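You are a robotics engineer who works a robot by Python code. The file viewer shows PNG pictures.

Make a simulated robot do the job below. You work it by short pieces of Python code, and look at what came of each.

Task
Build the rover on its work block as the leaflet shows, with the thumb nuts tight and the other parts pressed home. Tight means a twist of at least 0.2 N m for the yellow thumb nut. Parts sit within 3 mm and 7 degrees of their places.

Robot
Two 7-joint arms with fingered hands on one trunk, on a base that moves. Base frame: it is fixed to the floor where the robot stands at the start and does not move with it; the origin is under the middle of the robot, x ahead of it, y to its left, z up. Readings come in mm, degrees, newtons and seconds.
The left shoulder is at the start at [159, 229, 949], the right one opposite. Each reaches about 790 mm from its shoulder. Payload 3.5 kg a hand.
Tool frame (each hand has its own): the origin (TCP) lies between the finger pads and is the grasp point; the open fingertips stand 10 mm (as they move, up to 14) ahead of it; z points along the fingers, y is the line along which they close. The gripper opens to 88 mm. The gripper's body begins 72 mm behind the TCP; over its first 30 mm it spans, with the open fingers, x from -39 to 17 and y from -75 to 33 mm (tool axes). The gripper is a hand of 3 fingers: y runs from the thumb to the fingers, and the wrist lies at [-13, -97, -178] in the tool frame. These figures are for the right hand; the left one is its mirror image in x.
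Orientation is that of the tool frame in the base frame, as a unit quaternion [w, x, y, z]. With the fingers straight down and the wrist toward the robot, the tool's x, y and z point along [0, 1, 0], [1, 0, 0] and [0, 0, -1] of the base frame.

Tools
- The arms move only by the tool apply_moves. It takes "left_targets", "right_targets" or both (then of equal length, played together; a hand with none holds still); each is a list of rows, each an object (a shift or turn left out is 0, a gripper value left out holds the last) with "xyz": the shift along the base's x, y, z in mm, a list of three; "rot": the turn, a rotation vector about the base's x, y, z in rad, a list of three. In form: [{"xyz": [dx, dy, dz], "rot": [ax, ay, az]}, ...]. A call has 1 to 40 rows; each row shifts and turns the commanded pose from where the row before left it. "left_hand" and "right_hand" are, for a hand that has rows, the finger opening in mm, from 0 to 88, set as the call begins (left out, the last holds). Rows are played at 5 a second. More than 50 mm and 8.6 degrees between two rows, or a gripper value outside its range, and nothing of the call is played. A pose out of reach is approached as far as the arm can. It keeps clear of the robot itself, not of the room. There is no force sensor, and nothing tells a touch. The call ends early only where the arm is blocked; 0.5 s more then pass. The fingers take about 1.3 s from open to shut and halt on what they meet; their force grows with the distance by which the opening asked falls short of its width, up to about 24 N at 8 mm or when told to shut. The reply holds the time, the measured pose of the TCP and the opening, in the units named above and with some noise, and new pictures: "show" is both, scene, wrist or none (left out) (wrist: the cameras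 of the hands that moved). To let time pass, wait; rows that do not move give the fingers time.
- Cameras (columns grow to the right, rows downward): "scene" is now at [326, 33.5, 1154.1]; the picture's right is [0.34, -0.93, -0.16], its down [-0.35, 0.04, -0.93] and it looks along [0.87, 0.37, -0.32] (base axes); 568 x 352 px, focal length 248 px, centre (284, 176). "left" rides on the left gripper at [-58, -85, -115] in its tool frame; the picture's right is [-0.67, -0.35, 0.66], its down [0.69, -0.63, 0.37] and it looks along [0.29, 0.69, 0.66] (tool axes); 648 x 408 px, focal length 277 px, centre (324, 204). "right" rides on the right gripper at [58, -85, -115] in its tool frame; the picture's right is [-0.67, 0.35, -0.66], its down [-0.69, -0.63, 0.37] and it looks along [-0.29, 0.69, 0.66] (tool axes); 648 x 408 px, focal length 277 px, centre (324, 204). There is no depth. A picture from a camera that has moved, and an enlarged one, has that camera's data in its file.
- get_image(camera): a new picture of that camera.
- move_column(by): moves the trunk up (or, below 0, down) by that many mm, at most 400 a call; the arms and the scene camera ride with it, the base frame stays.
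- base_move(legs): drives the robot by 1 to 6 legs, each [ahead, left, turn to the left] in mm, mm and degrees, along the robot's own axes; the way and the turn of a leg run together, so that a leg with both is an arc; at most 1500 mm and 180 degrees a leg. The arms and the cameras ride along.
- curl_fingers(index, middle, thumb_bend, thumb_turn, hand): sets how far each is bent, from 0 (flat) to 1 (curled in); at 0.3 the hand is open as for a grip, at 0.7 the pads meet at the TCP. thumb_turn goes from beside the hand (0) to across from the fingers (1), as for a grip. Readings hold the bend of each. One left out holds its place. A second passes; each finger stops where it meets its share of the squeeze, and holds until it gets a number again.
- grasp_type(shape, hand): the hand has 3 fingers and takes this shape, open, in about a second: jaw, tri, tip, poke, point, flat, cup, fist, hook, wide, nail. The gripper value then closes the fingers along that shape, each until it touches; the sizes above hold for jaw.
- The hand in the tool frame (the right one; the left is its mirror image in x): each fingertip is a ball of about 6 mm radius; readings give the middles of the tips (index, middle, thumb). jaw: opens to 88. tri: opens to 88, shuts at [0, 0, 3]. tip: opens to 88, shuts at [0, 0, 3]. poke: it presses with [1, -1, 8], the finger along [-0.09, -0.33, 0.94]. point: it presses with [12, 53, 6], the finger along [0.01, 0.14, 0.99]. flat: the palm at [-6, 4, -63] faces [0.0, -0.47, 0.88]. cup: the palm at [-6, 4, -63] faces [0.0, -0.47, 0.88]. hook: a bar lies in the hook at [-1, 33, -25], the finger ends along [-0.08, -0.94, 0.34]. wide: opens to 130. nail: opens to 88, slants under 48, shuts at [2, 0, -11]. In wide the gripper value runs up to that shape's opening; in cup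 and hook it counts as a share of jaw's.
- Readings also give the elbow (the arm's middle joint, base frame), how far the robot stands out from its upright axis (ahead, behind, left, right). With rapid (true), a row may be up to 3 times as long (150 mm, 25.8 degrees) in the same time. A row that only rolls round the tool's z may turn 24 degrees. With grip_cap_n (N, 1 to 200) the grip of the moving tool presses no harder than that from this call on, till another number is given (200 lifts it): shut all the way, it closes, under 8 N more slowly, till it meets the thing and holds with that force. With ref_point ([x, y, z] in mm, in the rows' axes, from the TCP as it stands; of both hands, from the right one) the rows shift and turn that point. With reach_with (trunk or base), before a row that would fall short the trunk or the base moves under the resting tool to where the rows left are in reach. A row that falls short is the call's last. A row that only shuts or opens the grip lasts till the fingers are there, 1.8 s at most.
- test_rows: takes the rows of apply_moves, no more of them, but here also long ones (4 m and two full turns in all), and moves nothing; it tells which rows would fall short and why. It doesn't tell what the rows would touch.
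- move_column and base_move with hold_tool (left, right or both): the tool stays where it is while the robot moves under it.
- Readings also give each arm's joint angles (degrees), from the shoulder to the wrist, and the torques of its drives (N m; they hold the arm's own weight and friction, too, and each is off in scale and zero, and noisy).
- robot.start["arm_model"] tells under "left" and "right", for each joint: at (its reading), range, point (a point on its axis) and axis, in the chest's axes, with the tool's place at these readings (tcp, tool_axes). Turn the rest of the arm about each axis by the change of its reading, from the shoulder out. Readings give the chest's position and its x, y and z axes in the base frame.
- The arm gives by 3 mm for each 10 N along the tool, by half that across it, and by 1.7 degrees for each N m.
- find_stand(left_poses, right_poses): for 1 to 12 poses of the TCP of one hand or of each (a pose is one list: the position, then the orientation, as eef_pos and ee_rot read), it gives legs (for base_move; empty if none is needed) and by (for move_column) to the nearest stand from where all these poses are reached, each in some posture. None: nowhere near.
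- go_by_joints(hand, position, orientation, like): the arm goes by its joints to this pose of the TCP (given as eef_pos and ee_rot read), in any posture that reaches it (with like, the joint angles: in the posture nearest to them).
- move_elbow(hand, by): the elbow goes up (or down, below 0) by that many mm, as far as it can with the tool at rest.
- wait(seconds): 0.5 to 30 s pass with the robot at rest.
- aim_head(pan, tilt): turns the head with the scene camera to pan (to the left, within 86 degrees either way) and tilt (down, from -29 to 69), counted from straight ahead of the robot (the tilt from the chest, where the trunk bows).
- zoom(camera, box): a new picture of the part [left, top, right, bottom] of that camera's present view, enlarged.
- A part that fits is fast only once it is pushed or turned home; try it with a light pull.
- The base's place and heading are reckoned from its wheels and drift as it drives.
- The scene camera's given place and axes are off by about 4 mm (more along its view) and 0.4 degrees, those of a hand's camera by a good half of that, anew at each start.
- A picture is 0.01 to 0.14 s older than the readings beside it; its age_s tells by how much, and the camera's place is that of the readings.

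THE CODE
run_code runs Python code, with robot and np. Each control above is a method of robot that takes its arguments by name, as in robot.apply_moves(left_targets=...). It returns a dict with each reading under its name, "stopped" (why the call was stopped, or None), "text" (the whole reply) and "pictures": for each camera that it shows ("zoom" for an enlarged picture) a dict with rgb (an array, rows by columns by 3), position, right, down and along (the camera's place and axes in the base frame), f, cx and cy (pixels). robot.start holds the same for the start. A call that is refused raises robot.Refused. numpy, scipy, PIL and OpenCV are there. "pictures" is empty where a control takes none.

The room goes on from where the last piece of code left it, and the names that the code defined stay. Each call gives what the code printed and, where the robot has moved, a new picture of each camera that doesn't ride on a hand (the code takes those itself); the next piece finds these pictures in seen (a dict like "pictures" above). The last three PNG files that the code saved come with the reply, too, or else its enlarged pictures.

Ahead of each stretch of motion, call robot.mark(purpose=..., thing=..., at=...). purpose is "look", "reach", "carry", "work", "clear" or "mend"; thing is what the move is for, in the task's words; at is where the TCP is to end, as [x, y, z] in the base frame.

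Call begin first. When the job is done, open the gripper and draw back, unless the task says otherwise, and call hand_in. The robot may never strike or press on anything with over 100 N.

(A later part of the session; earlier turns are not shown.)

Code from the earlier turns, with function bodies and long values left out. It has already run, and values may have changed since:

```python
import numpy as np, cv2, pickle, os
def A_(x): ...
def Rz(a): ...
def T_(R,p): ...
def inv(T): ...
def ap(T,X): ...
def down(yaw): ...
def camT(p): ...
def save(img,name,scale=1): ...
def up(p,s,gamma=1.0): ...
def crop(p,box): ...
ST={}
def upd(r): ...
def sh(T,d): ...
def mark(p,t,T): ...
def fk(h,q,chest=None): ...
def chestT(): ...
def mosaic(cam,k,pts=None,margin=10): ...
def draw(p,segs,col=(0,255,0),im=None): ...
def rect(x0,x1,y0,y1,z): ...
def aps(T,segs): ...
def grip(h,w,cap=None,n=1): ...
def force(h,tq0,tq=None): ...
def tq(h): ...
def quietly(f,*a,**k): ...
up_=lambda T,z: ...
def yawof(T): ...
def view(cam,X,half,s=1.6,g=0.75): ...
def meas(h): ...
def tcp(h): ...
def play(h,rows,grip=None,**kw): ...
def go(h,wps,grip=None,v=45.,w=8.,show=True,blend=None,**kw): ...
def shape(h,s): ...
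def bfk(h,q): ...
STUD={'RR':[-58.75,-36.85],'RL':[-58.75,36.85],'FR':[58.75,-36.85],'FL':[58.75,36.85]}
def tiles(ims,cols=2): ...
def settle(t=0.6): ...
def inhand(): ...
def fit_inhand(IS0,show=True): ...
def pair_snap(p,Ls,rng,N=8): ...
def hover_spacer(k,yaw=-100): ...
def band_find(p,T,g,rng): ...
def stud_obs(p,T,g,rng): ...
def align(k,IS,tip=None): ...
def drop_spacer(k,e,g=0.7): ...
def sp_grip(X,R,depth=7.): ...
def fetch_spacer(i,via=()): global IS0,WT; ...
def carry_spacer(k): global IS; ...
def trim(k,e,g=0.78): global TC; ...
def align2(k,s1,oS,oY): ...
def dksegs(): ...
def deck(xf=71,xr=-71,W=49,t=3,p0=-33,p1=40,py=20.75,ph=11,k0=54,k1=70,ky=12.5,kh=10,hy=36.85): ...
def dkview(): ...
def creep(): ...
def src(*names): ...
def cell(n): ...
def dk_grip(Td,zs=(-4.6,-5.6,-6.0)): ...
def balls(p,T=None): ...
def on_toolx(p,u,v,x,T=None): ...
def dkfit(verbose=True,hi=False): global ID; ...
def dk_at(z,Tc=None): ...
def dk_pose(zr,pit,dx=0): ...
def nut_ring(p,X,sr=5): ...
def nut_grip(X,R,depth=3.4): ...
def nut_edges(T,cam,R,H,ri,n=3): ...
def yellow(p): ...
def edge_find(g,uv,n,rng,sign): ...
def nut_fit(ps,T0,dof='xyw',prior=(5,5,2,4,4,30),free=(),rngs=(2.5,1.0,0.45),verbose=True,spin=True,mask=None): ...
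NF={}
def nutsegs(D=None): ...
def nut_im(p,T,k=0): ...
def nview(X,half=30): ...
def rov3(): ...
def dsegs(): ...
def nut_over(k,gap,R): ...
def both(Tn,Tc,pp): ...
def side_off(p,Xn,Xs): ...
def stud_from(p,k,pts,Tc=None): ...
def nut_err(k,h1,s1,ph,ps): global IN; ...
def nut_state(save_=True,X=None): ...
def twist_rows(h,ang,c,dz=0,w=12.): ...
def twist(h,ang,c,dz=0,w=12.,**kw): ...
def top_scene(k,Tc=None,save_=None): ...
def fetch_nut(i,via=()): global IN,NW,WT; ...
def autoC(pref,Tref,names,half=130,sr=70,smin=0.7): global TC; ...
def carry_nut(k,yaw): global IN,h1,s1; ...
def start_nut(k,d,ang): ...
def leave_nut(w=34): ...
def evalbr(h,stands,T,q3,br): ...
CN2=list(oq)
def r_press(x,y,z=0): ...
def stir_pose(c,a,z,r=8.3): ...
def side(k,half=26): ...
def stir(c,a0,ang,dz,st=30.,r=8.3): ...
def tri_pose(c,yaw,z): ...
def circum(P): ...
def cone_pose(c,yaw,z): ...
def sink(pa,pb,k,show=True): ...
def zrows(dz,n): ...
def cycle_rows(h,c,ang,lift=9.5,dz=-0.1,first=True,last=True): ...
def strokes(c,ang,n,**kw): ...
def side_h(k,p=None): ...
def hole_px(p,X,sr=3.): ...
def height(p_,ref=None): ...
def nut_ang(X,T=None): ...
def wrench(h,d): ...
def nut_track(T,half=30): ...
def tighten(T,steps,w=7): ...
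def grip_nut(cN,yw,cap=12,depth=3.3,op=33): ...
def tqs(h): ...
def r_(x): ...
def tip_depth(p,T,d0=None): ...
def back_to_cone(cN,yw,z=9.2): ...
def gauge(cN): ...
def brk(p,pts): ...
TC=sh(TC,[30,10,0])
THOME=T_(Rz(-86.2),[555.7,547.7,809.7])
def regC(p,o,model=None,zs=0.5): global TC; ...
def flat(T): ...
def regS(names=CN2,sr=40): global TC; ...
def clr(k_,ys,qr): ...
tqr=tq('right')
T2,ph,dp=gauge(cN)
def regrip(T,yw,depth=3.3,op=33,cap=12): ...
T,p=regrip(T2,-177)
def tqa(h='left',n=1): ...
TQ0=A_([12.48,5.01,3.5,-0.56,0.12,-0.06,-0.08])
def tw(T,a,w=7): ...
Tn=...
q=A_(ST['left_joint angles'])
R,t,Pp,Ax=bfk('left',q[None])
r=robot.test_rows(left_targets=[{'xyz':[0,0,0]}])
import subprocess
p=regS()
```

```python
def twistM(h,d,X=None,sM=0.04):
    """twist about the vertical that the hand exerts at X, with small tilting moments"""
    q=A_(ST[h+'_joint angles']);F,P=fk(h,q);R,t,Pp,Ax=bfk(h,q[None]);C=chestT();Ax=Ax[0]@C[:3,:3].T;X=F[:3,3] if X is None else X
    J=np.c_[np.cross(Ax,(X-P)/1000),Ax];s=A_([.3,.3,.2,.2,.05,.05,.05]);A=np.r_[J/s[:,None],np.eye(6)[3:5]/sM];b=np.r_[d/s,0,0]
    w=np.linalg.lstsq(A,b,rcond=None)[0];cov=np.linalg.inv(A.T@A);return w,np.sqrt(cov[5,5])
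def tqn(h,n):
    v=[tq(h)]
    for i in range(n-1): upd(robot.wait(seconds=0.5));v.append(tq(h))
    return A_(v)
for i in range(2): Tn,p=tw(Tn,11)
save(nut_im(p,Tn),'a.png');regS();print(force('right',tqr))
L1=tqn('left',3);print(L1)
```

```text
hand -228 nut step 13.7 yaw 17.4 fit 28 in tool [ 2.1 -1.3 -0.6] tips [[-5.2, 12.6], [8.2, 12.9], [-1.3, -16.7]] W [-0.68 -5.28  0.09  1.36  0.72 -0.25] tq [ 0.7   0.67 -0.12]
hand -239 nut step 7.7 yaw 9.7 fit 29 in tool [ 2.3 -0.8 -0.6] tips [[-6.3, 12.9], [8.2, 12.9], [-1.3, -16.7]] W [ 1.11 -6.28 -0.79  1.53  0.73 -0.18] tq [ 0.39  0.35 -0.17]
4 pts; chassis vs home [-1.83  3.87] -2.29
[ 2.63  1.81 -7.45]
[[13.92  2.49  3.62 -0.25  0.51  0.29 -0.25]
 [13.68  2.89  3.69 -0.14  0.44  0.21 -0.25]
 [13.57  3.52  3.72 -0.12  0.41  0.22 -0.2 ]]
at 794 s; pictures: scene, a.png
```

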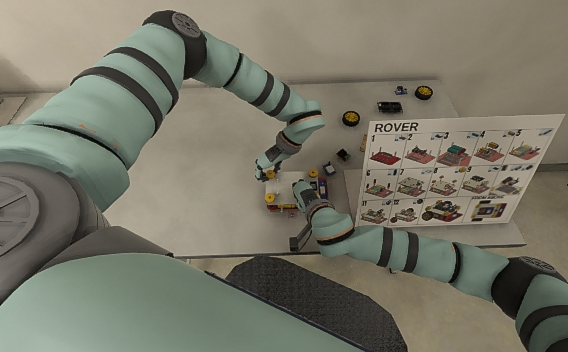

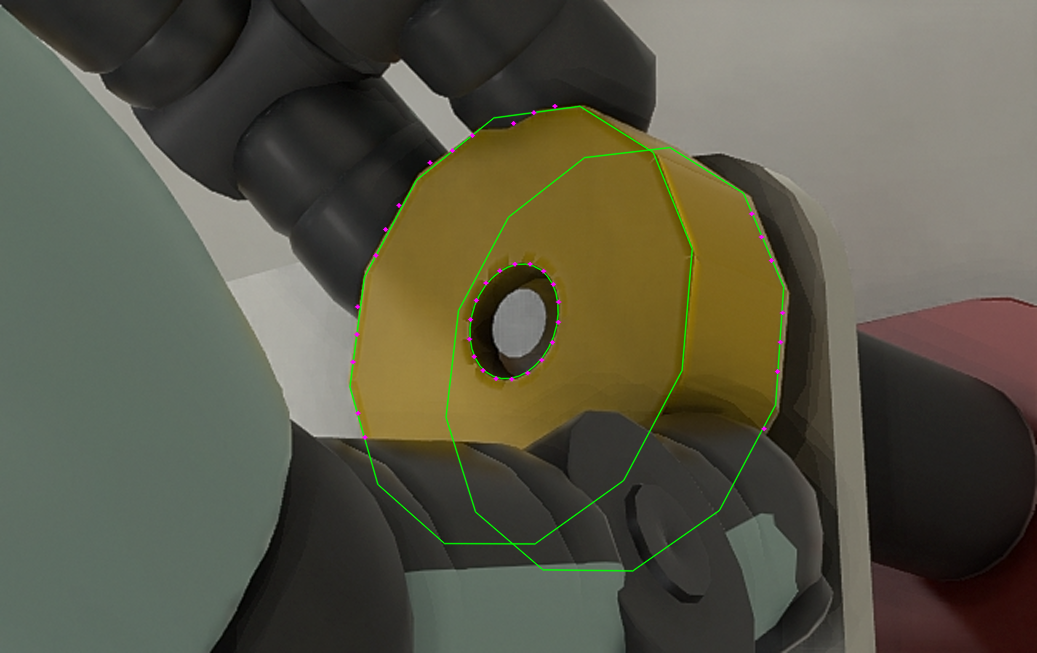

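```python
print(tip_depth(p if p['cam']=='left' else view('left',Tn[:3,3],24,g=0.9),Tn)[:2])
pr_=view('right',ap(TC,STUD['RL']+[39]),22,g=0.6);pr2=view('right',ap(TC,STUD['RR']+[39]),22,g=0.6);pr3=view('right',ap(TC,STUD['FL']+[39]),22,g=0.6)
save(tiles([pr_['rgb'],pr2['rgb'],pr3['rgb']],2),'a.png');print(camT(pr_)[:3,3],ap(inv(TC),camT(pr_)[:3,3]))
```

```text
(np.float64(0.48), 85.9)
[394.54 545.33 921.01] [   0.14 -164.96  111.4 ]
at 794 s; pictures: none, as the robot has not moved
```

View /workdir/runs/start0/a.png

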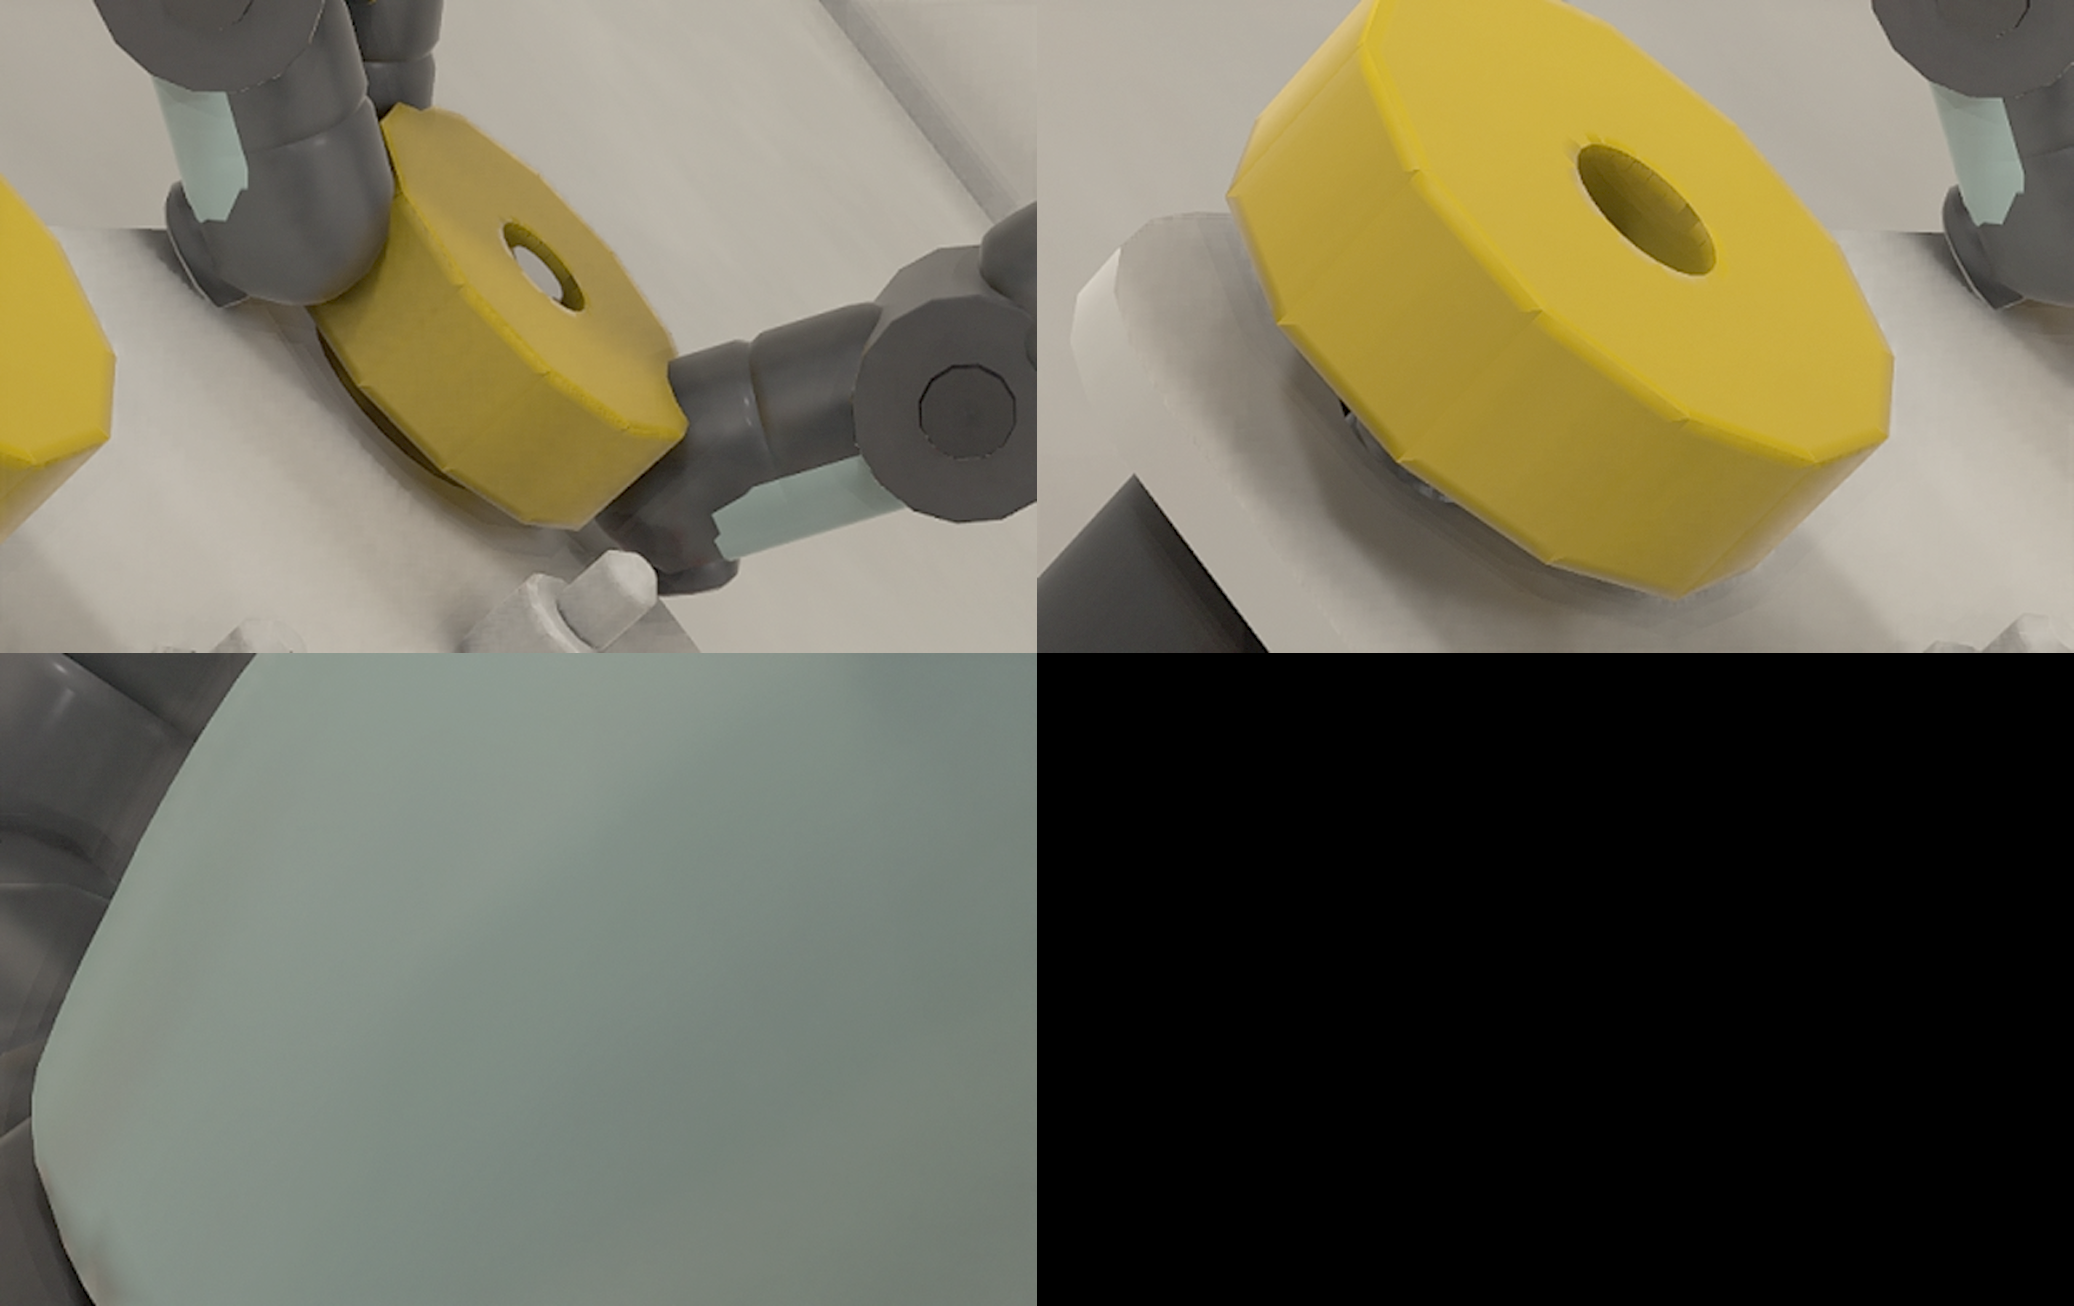

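```python
grip('left',33,12);L0=tqn('left',3);print(L0)
for i in range(3): print(twistM('left',L1[i]-L0[i]))
print(twistM('left',L1[1:].mean(0)-L0[1:].mean(0)))
T,p=nut_track(Tn);print(yawof(T)%30,tip_depth(p,T)[:2]);regS();
```

```text
width 33.6 tips [[-4.7, 21.8, 2.7], [8.4, 22.6, 2.9], [-0.3, -23.7, 3.0]] pos [593.6, 609.2, 854.8] None
[[13.31  4.52  2.84 -0.57  0.11  0.22 -0.02]
 [13.17  4.04  2.83 -0.84  0.1   0.24 -0.06]
 [13.23  3.59  2.84 -0.96  0.11  0.22 -0.05]]
(array([-2.04, -1.94,  1.78,  0.02,  0.01, -0.16]), np.float64(0.055473305651290626))
(array([-1.76, -1.9 ,  1.36,  0.  , -0.  , -0.15]), np.float64(0.055473305651290626))
(array([-1.47, -1.38,  1.51, -0.02,  0.  , -0.11]), np.float64(0.055473305651290626))
(array([-1.61, -1.64,  1.43, -0.01,  0.  , -0.13]), np.float64(0.055473305651290626))
8.332199436498527 (np.float64(0.52), 87.5)
5 pts; chassis vs home [-1.71  3.08] -1.55
at 797 s; pictures: scene, 2316_zoom.png, 2318_zoom.png
```

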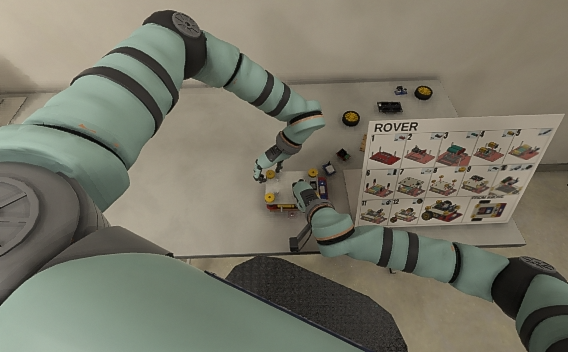

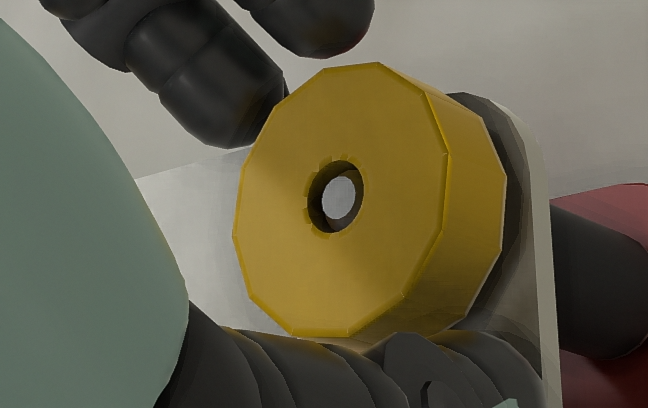

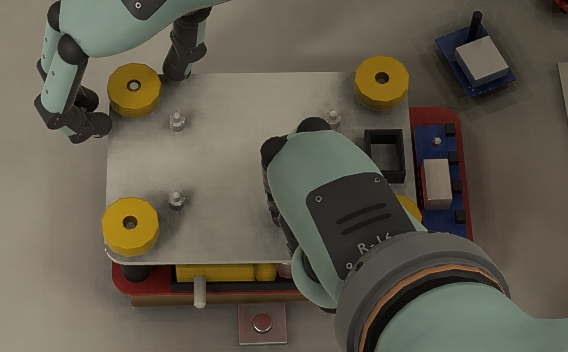

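```python
def tw(T,a,w=8):
    y0=yawof(T);twist('left',-a,T[:3,3],w=w);settle(0.3);Tn,p=nut_track(T);dy=(y0-yawof(Tn)+4)%30-4
    print('hand %.0f nut step %.1f fit %d'%((yawof(tcp('left'))-90+330)%360-330,dy,NF['score']),'in tool',ap(inv(tcp('left')),Tn[:3,3])[:2].round(1),'tips',A_(ST['left_fingertips'])[:,:2].tolist(),'tq',tq('left')[4:]);NF['dy']=dy;return Tn,p
def regrip(T,yw,depth=3.3,cap=12,dx=1.0):
    T0_=tcp('left');a=(yw-(yawof(T0_)-90)+180)%360-180;Tg=nut_grip(T[:3,3],down(yw),depth);Tg=sh(Tg,(1-dx)*Tg[:3,0])
    rows=twist_rows('left',a,T0_[:3,3],0,22);d=Tg[:3,3]-T0_[:3,3]
    play('left',[dict(r_,xyz=[float(x) for x in A_(r_['xyz'])+d/len(rows)]) for r_ in rows]);settle(0.3)
    T,p=nut_track(T);print(' in tool',ap(inv(tcp('left')),T[:3,3]).round(1),'yaw %.1f'%(yawof(T)%30),'depth',tip_depth(p,T)[:2])
    quietly(grip,'left',0,cap);upd(robot.wait(seconds=0.5));T,p=nut_track(T);print(' tips',ST['left_fingertips'],'yaw %.1f'%(yawof(T)%30),'tq',tq('left')[4:]);return T,p
def let_go(T,op=33,n=2):
    L1=tqn('left',n);y0=yawof(T);quietly(grip,'left',op,12);L0=tqn('left',n);w,_=twistM('left',L1[-1]-L0[-1]);T,p=nut_track(T)
    print('twist %.2f F'%-w[5],w[:3].round(1),'nut back %.1f'%((yawof(T)-y0+15)%30-15),'depth',tip_depth(p,T)[:2]);return T,p
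T,p=regrip(T,-177)
for i in range(3):
    T,p=tw(T,21)
    if i and NF['dy']<8: break
save(nut_im(p,T),'a.png');regS();print(force('right',tqr))
```

```text
in tool [ 1.7  0.4 -0.6] yaw 8.2 depth (np.float64(0.48), 92.4)
 tips [[-5.4, 14.8, 2.9], [9.9, 12.8, 3.3], [0.5, -15.6, 2.6]] yaw 9.6 tq [-0.09 -0.14 -0.08]
hand -198 nut step 1.8 fit 31 in tool [1.6 0.3] tips [[-5.4, 14.8], [9.9, 12.8], [-3.0, -15.0]] tq [-0.32 -0.13 -0.12]
hand -219 nut step 15.7 fit 28 in tool [2.5 0.2] tips [[-4.8, 14.4], [8.6, 13.0], [-2.3, -16.2]] tq [ 0.   -0.25 -0.33]
hand -240 nut step 16.7 fit 27 in tool [ 2.5 -0.6] tips [[-4.8, 14.4], [8.6, 13.0], [-2.3, -16.2]] tq [ 0.42  0.36 -0.25]
5 pts; chassis vs home [-1.28  2.79] -2.59
[-0.4  -0.02 -6.52]
at 804 s; pictures: scene, a.png
```

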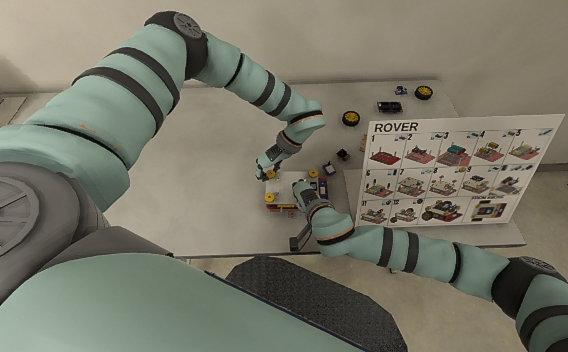

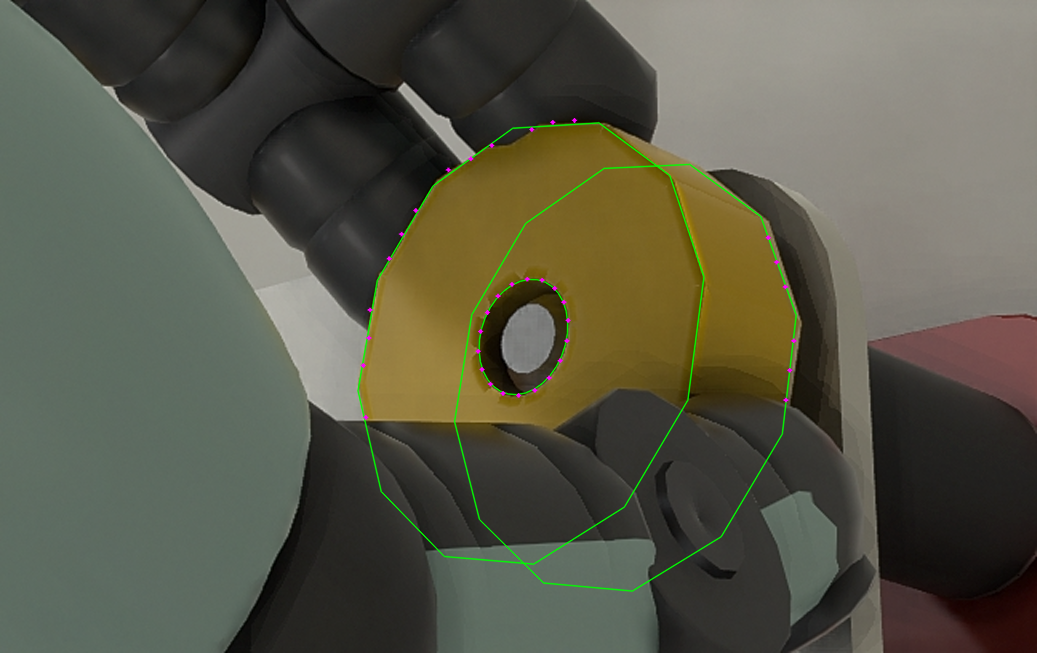

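```python
T,p=let_go(T)
T,p=regrip(T,-177,dx=1.3)
for i in range(3):
    T,p=tw(T,21)
save(nut_im(p,T),'a.png');regS();print(force('right',tqr))
```

```text
twist 0.20 F [-2.4 -1.   0.6] nut back -0.9 depth (np.float64(0.48), 87.5)
 in tool [ 5.2  0.6 -0.6] yaw 4.4 depth (np.float64(0.44), 91.5)
 tips [[-4.5, 12.4, 3.1], [9.3, 15.8, 3.0], [-0.2, -14.4, 2.5]] yaw 4.5 tq [ 0.27 -0.02 -0.06]
hand -198 nut step 1.1 fit 22 in tool [4.7 0.5] tips [[-5.1, 14.2], [10.8, 14.7], [-4.6, -14.0]] tq [-0.23  0.   -0.18]
hand -219 nut step 7.3 fit 15 in tool [ 8.1 -0.2] tips [[-4.8, 9.0], [9.9, 15.0], [-2.4, -12.9]] tq [ 0.58 -0.27 -0.26]
hand -240 nut step 3.7 fit 6 in tool [ 8.8 -0.7] tips [[-5.0, 6.7], [9.9, 15.0], [-5.2, -9.3]] tq [ 0.8   0.19 -0.25]
5 pts; chassis vs home [ 4.27 -0.73] -5.7
[ 2.67  2.91 -6.8 ]
at 813 s; pictures: scene, a.png
```

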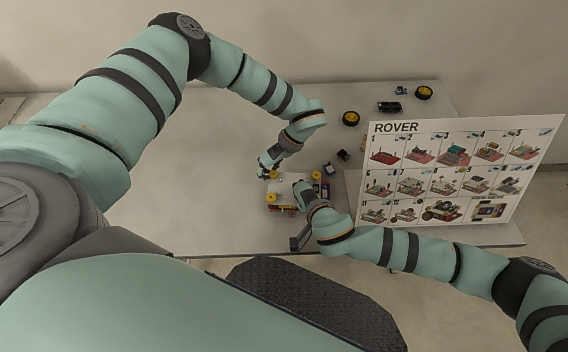

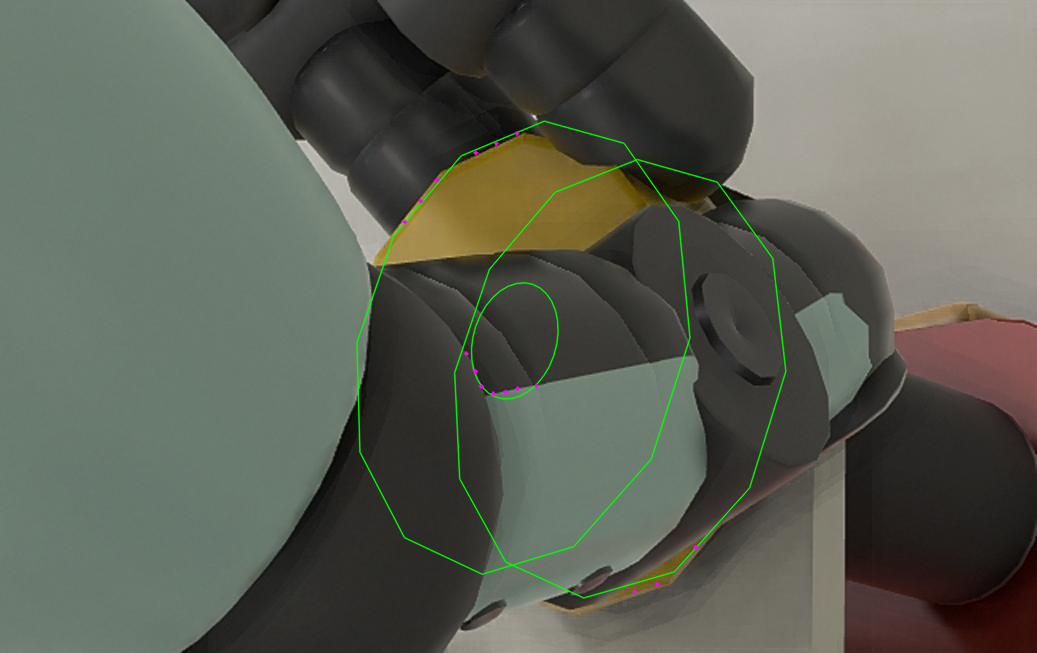

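```python
L1=tq('left');grip('left',33,12);upd(robot.wait(seconds=0.5));L0=tq('left');print(twistM('left',L1-L0))
ps=regS();X=ap(TC,STUD['RL']+[44.6]);print(X,T[:3,3],ap(inv(tcp('left')),X))
p=view('left',X,34,g=0.9);c0,s_=nut_ring(p,X,6);T=nut_fit(p,T_(np.eye(3),c0),'xyw');print(tip_depth(p,T)[:2],ap(inv(tcp('left')),T[:3,3]),force('right',tqr),ST['right_fingertips'],meas('right')[:3,3]-tcp('right')[:3,3])
save(nut_im(p,T),'a.png');save(draw(ps,aps(TC,dsegs())),'b.png')
```

```text
width 34.2 tips [[-4.4, 23.9, 2.9], [9.2, 22.5, 2.5], [-0.3, -24.6, 2.0]] pos [598.0, 603.0, 851.9] None
(array([-3.6 , -2.98,  0.49,  0.01, -0.02, -0.13]), np.float64(0.05561156114543242))
5 pts; chassis vs home [ 4.15 -0.49] -5.61
[594.19 601.1  854.22] [593.26 599.36 854.52] [ 7.09  0.31 -0.3 ]
nut [594.1  600.78 854.22] tilt [0. 0.] yaw 25.2 {} fit 34/43
(np.float64(0.4), 103.2) [ 7.32  0.07 -0.3 ] [ 2.99  1.28 -5.22] [[1.7, 0.5, 2.2], [-8.2, -2.5, -40.6], [5.5, -3.5, -34.3]] [-0.55 -0.13  1.58]
at 815 s; pictures: scene, a.png, b.png
```

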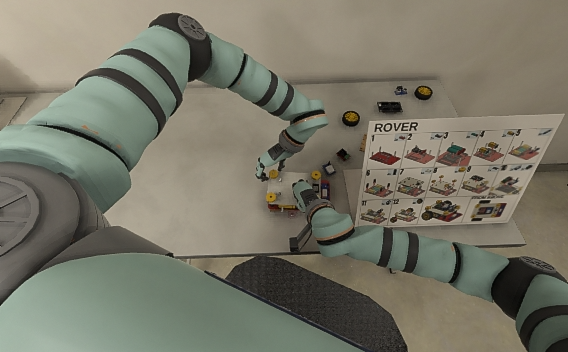

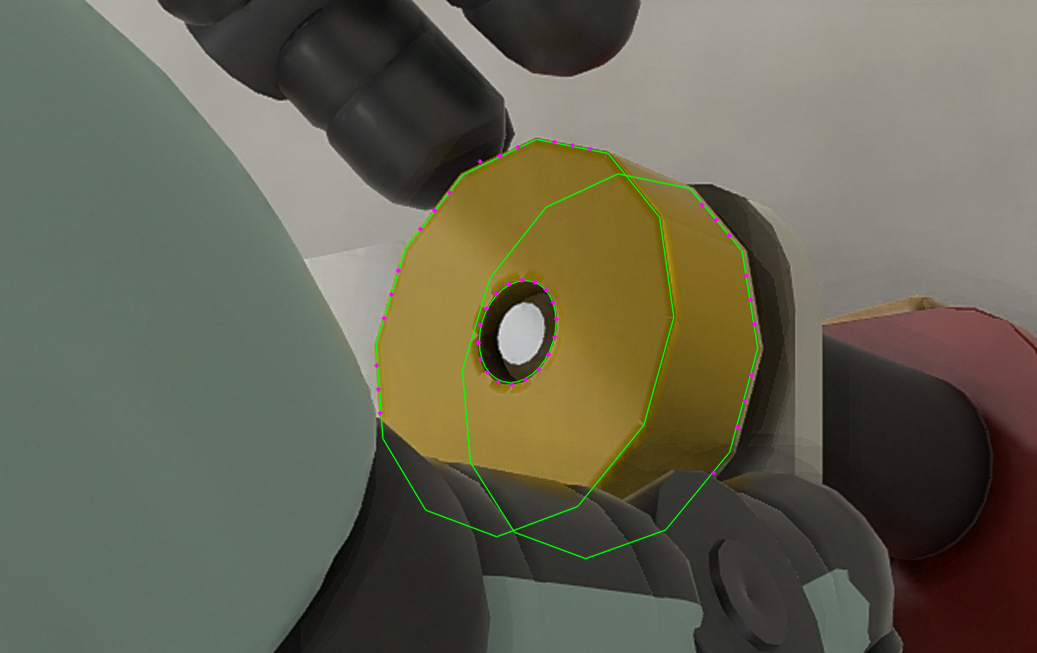

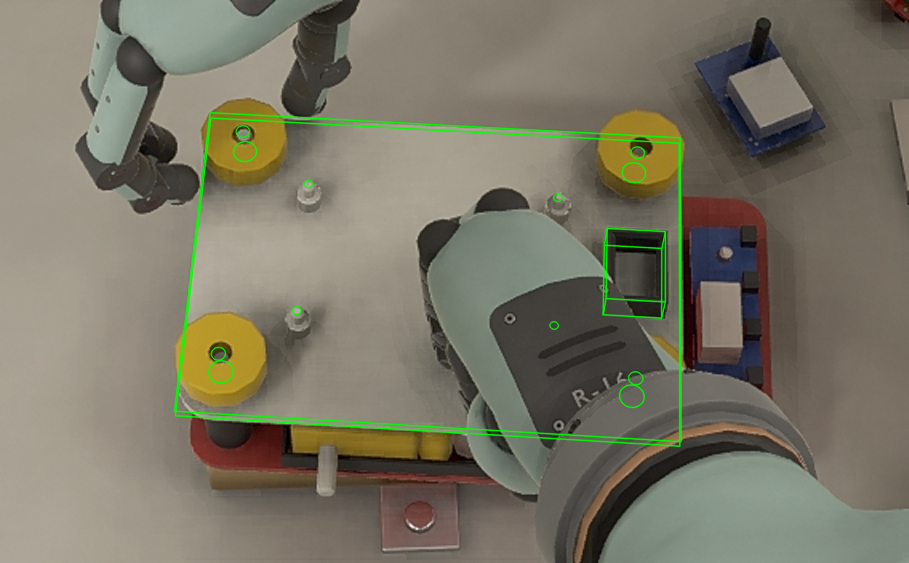

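```python
def yawh(): return (yawof(tcp('left'))-90+330)%360-330
def regrip(T,yw,depth=2.3,cap=18,x0=1.6,lift=5.):
    T0_=tcp('left');a=yw-yawh();R=down(yw);Tg=T_(R,T[:3,3]-A_([0,0,depth])-R@A_([x0-0.4,-0.4,2.7]))
    rows=twist_rows('left',a,T0_[:3,3],0,20) if abs(a)>1 else [{'xyz':[0,0,0]}];d=Tg[:3,3]-T0_[:3,3];d[2]=0;zt=max(T0_[2,3],Tg[2,3]+lift)
    rows=([{'xyz':[0,0,float(zt-T0_[2,3])]}] if zt-T0_[2,3]>0.5 else [])+[dict(r_,xyz=[float(x) for x in A_(r_['xyz'])+d/len(rows)]) for r_ in rows]
    play('left',rows);settle(0.3)
    p=view('left',T[:3,3],30,g=0.9);c0,s_=nut_ring(p,T[:3,3],5);T=nut_fit(p,T_(np.eye(3),c0),'xyw',verbose=False)
    if NF['score']<24: raise RuntimeError('nut not seen')
    Tg=T_(tcp('left')[:3,:3],T[:3,3]-A_([0,0,depth])-R@A_([x0,-0.3,2.7]));e=Tg[:3,3]-tcp('left')[:3,3];go('left',[(Tg,4)],show=False);settle(0.3)
    T,p=nut_track(T);x=ap(inv(tcp('left')),T[:3,3]);print(' corr',e.round(1),'in tool',x.round(1),'yaw %.1f'%(yawof(T)%30),'depth',tip_depth(p,T)[:2])
    if np.hypot(x[0]-x0,x[1]+0.3)>1.5: raise RuntimeError('off centre')
    quietly(grip,'left',0,cap);upd(robot.wait(seconds=0.5));T,p=nut_track(T);print(' tips',ST['left_fingertips'],'yaw %.1f'%(yawof(T)%30),'in tool',ap(inv(tcp('left')),T[:3,3]).round(1));return T,p
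def tws(T,steps):
    for a in steps:
        T,p=tw(T,a);x=ap(inv(tcp('left')),T[:3,3])
        if NF['score']<20 or abs(x[0]-1.8)>2.6: print('stop');break
    return T,p
T,p=regrip(T,-184)
T,p=tws(T,[21,14,14,13])
save(nut_im(p,T),'a.png');regS();print(force('right',tqr),ST['right_fingertips'][0]);save(side('RL')['rgb'],'b.png')
```

```text
corr [ 1.3 -2.4 -5. ] in tool [1.2 1.  0.4] yaw 23.0 depth (np.float64(0.44), 87.6)
 tips [[-5.2, 15.7, 2.5], [9.2, 13.5, 3.3], [1.0, -15.9, 2.0]] yaw 24.8 in tool [1.6 0.6 0.4]
hand -205 nut step -0.9 fit 26 in tool [0.7 1.1] tips [[-5.2, 15.7], [9.8, 13.0], [-4.8, -14.3]] tq [ 0.33  0.31 -0.18]
hand -219 nut step 10.0 fit 24 in tool [1.  1.4] tips [[-2.6, 15.5], [9.8, 13.0], [-4.8, -13.9]] tq [-0.07  0.12 -0.26]
hand -233 nut step 15.7 fit 3 in tool [ 0.6 -5.7] tips [[-4.7, -0.3], [10.3, 3.7], [1.3, 7.4]] tq [ 0.62  0.13 -0.16]
stop
Traceback (most recent call last):
  File "code342", line 20, in <module>
    save(nut_im(p,T),'a.png');regS();print(force('right',tqr),ST['right_fingertips'][0]);save(side('RL')['rgb'],'b.png')
                              ~~~~^^
  File "code318", line 7, in regS
    if len(oo)<4: raise RuntimeError('chassis not found')
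                  ^^^^^^^^^^^^^^^^^^^^^^^^^^^^^^^^^^^^^^^
RuntimeError: chassis not found
at 825 s; pictures: scene, a.png
```

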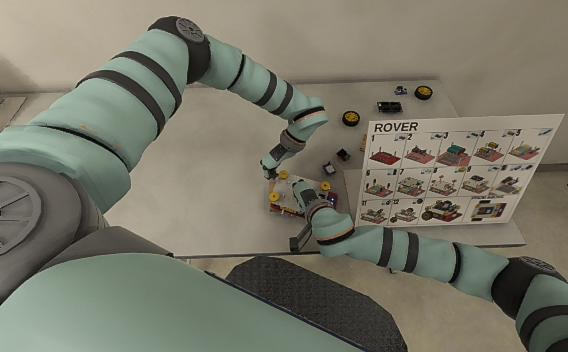

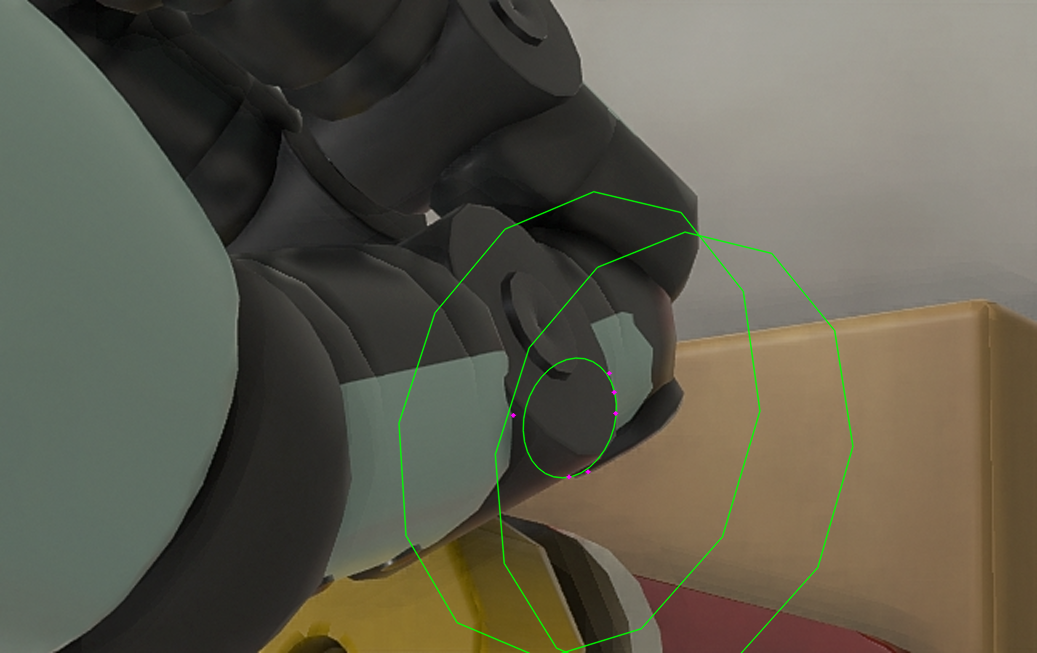

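```python
pm=up(crop(mosaic('scene',6,ap(THOME,rect(-90,110,-80,100,0)),margin=5),[1480,950,2080,1400]),2,0.8);save(draw(pm,aps(THOME,dsegs())),'a.png')
print(force('right',tqr),ST['right_fingertips'],meas('right')[:3,3]-tcp('right')[:3,3],ST['left_fingertips'])
save(up(mosaic('right',2),1.1,0.8),'b.png')
```

```text
[ 2.19  3.01 -7.22] [[1.3, -0.4, 2.9], [-8.2, -2.5, -40.6], [5.1, -2.6, -34.7]] [ 0.65 -0.41  2.08] [[-4.7, -0.3, -0.3], [10.3, 3.7, -0.2], [1.3, 7.4, -4.9]]
at 825 s; pictures: a.png, b.png
```

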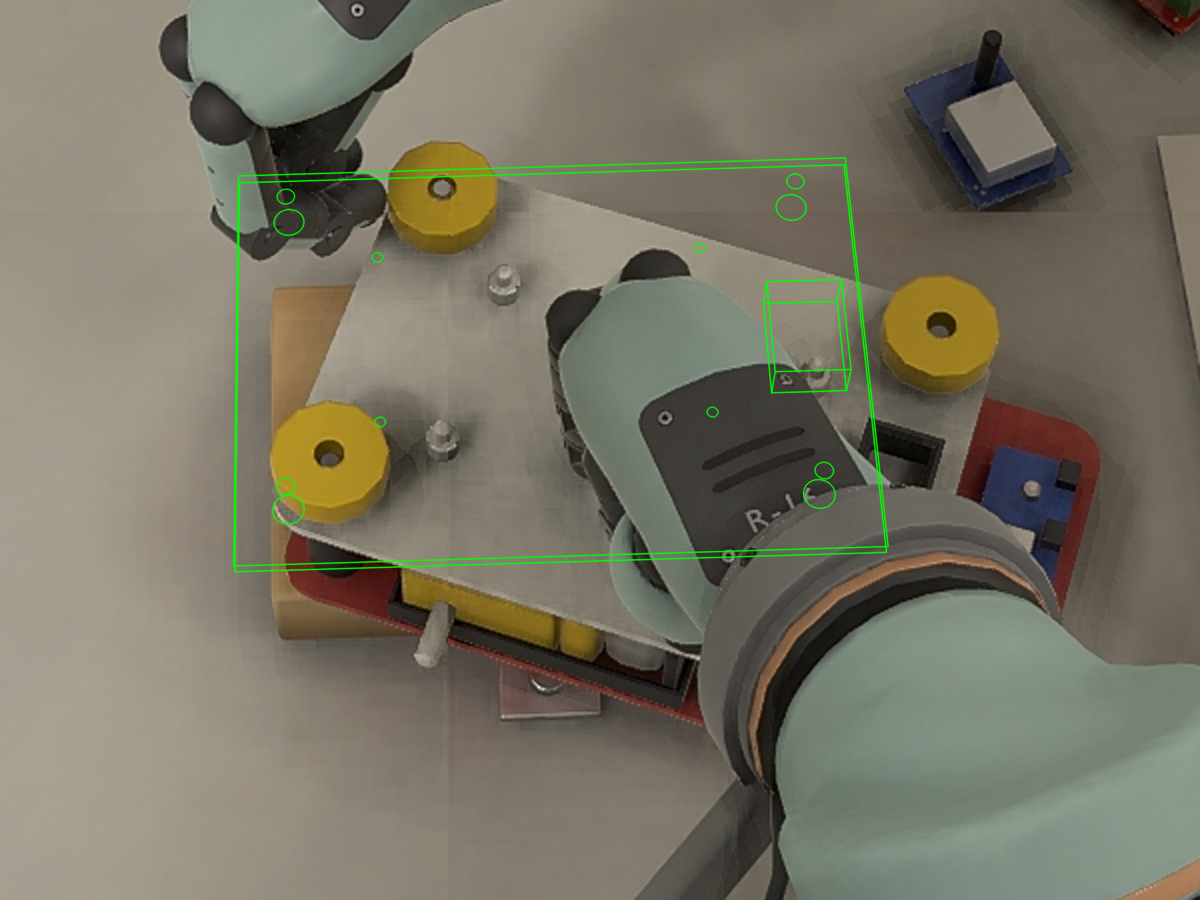

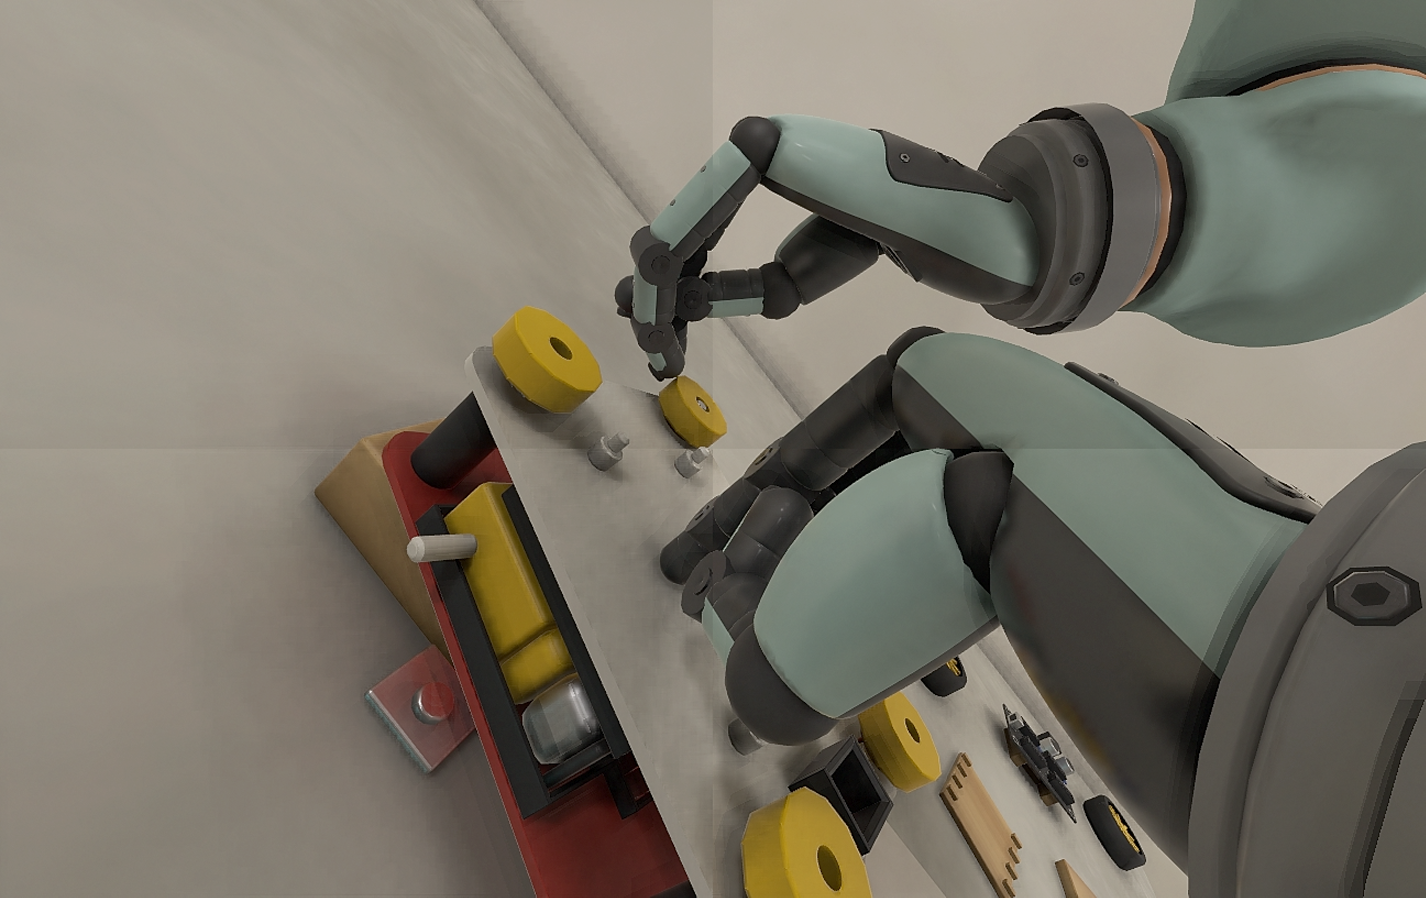

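```python
M=rov3();print({n:M[n] for n in ('dprL','dprR','dpfL','dkrL','dkfL','srL','pL','pR') if n in M})
TC=THOME@T_(Rz(-17),[22,-8,0]);regC(pm,{'dprL':(504,269),'dprR':(441,424),'dpfL':(818,361),'dkrL':(877,418),'dkfL':(944,437),'pL':(1031,487)},M)
D=inv(THOME)@TC;print(D[:3,3],yawof(D));save(draw(pm,aps(TC,dsegs())),'a.png')
tipR=ap(tcp('right'),ST['right_fingertips'][0]);print('finger on deck',ap(inv(TC),tipR))
print('left tips',ap(inv(TC)@tcp('left'),A_(ST['left_fingertips'])).round(1))
print(CN2)
```

```text
{'dprL': [-37.899445850935535, 20.96522876376416, 44.46421545876236], 'dprR': [-37.899445850935535, -20.96522876376416, 44.46421545876236], 'dpfL': [35.643354943133765, 20.96522876376416, 44.46421545876236], 'dkrL': [50.238743583898454, 11.493277737611765, 44.66017789275011], 'dkfL': [67.13940345834898, 11.493277737611765, 44.66017789275011], 'srL': [np.float64(-58.74517082367439), np.float64(36.853053395566825), np.float64(46.1832699108045)], 'pL': [88.6, 26.1, 8.6], 'pR': [88.6, -26.1, 8.6]}
C [540.67 527.66 809.84] [  -0.02   -0.01 -107.33] sd [0.69 0.81 0.52 0.1  0.1  0.25] 
 rms 0.88 [('s0.dkrL', 1.68), ('s0.pL', 0.9), ('s0.dkfL', 0.67)] cam dev [0.07]
[ 19.   -16.32   0.14] -21.12812529415948
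finger on deck [ -3.86 -14.94  35.75]
left tips [[-87.6  34.2  45.1]
 [-77.7  22.2  45. ]
 [-87.2  24.5  49.7]]
['dprL', 'dprR', 'dpfL', 'dpfR', 'pL', 'pR', 'dkrL', 'dkfL', 'dkfR', 'dkrR']
at 825 s; pictures: a.png
```

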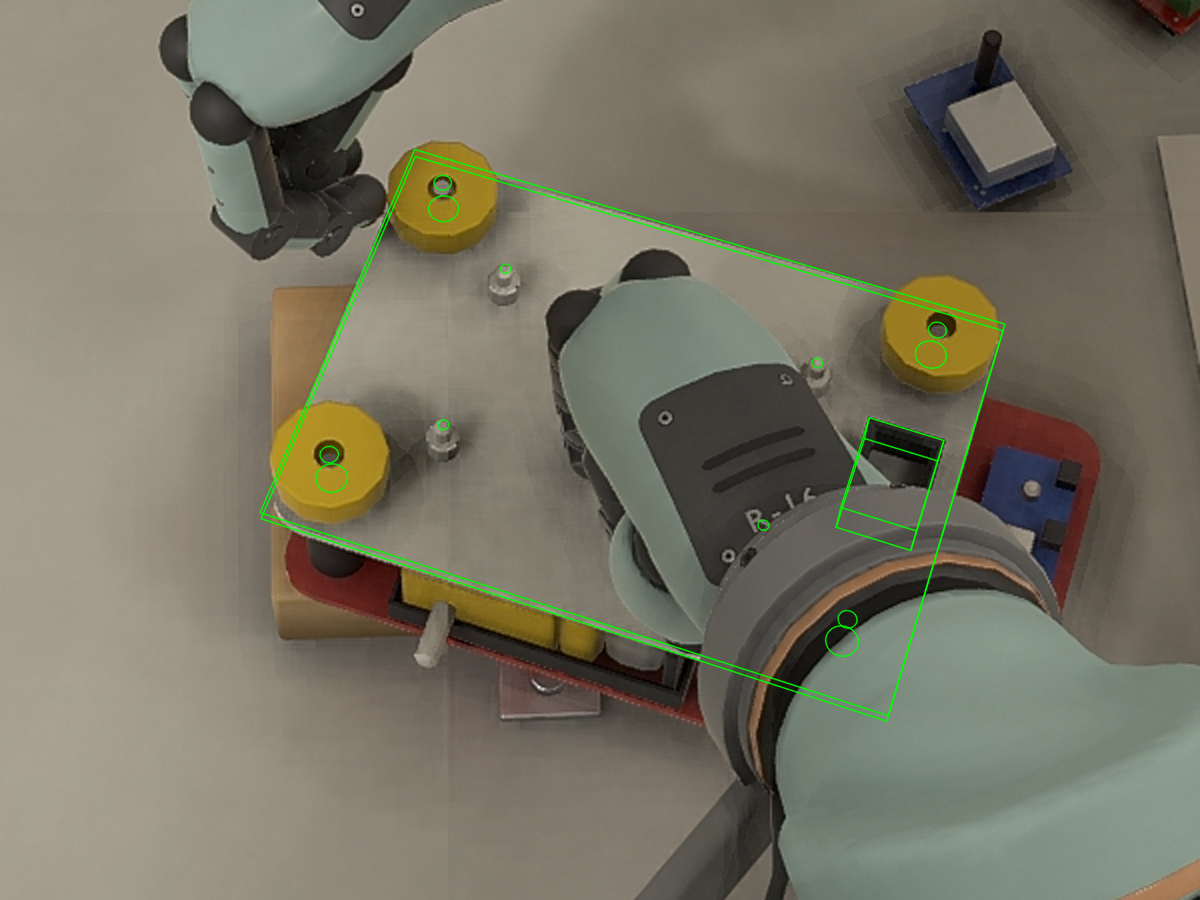

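```python
cN=ap(TC,STUD['RL']+[44.5]);mark('mend','chassis',cN)
go('right',[(up_(tcp('right'),6),4),up_(tcp('right'),22)],v=10,blend=0);shape('right','fist')
T0_=tcp('left');R=down(-206);Tg=T_(R,cN-A_([0,0,3.3])-R@A_([1.6,-0.3,2.7]))
go('left',[sh(T0_,[1,3,15])],v=8,show=False)
go('left',[up_(Tg,15)],grip=33,grip_cap_n=12,v=10,w=7,blend=0);settle(0.4)
p=view('left',cN,32,g=0.9);c0,s_=nut_ring(p,cN,6);T=nut_fit(p,T_(np.eye(3),c0),'xyzw',prior=(5,5,1.0,4,4,30));print(T[:3,3]-cN);save(nut_im(p,T),'a.png')
pr=up(mosaic('right',2),1.1,0.8);save(draw(pr,balls(pr)),'b.png')
```

```text
right at [527.4 534.3 870.4] e [-0.1 -0.4  0.7] [ 0.2 -0.1  0. ] w 0.2 q [ 49.  20. -85. 105.   8. -67.  92.] elb [ 295.  194. 1044.] t 826.5
fist [[4.1, -5.6, -46.4], [-7.7, -5.7, -46.1], [16.6, 18.6, -16.9]]
left at [593.8 574.3 868.7] e [-0.4  0.1 -0.6] [-0.1 -0.1  0.1] w 31.0 q [  80.   38. -104.   75.  -90.   99.    8.] elb [ 579.  741. 1211.] t 830.6
nut [594.55 570.42 854.93] tilt [0. 0.] yaw 13.5 {} fit 36/41
[ 1.18 -2.36  0.61]
at 831 s; pictures: scene, a.png, b.png
```

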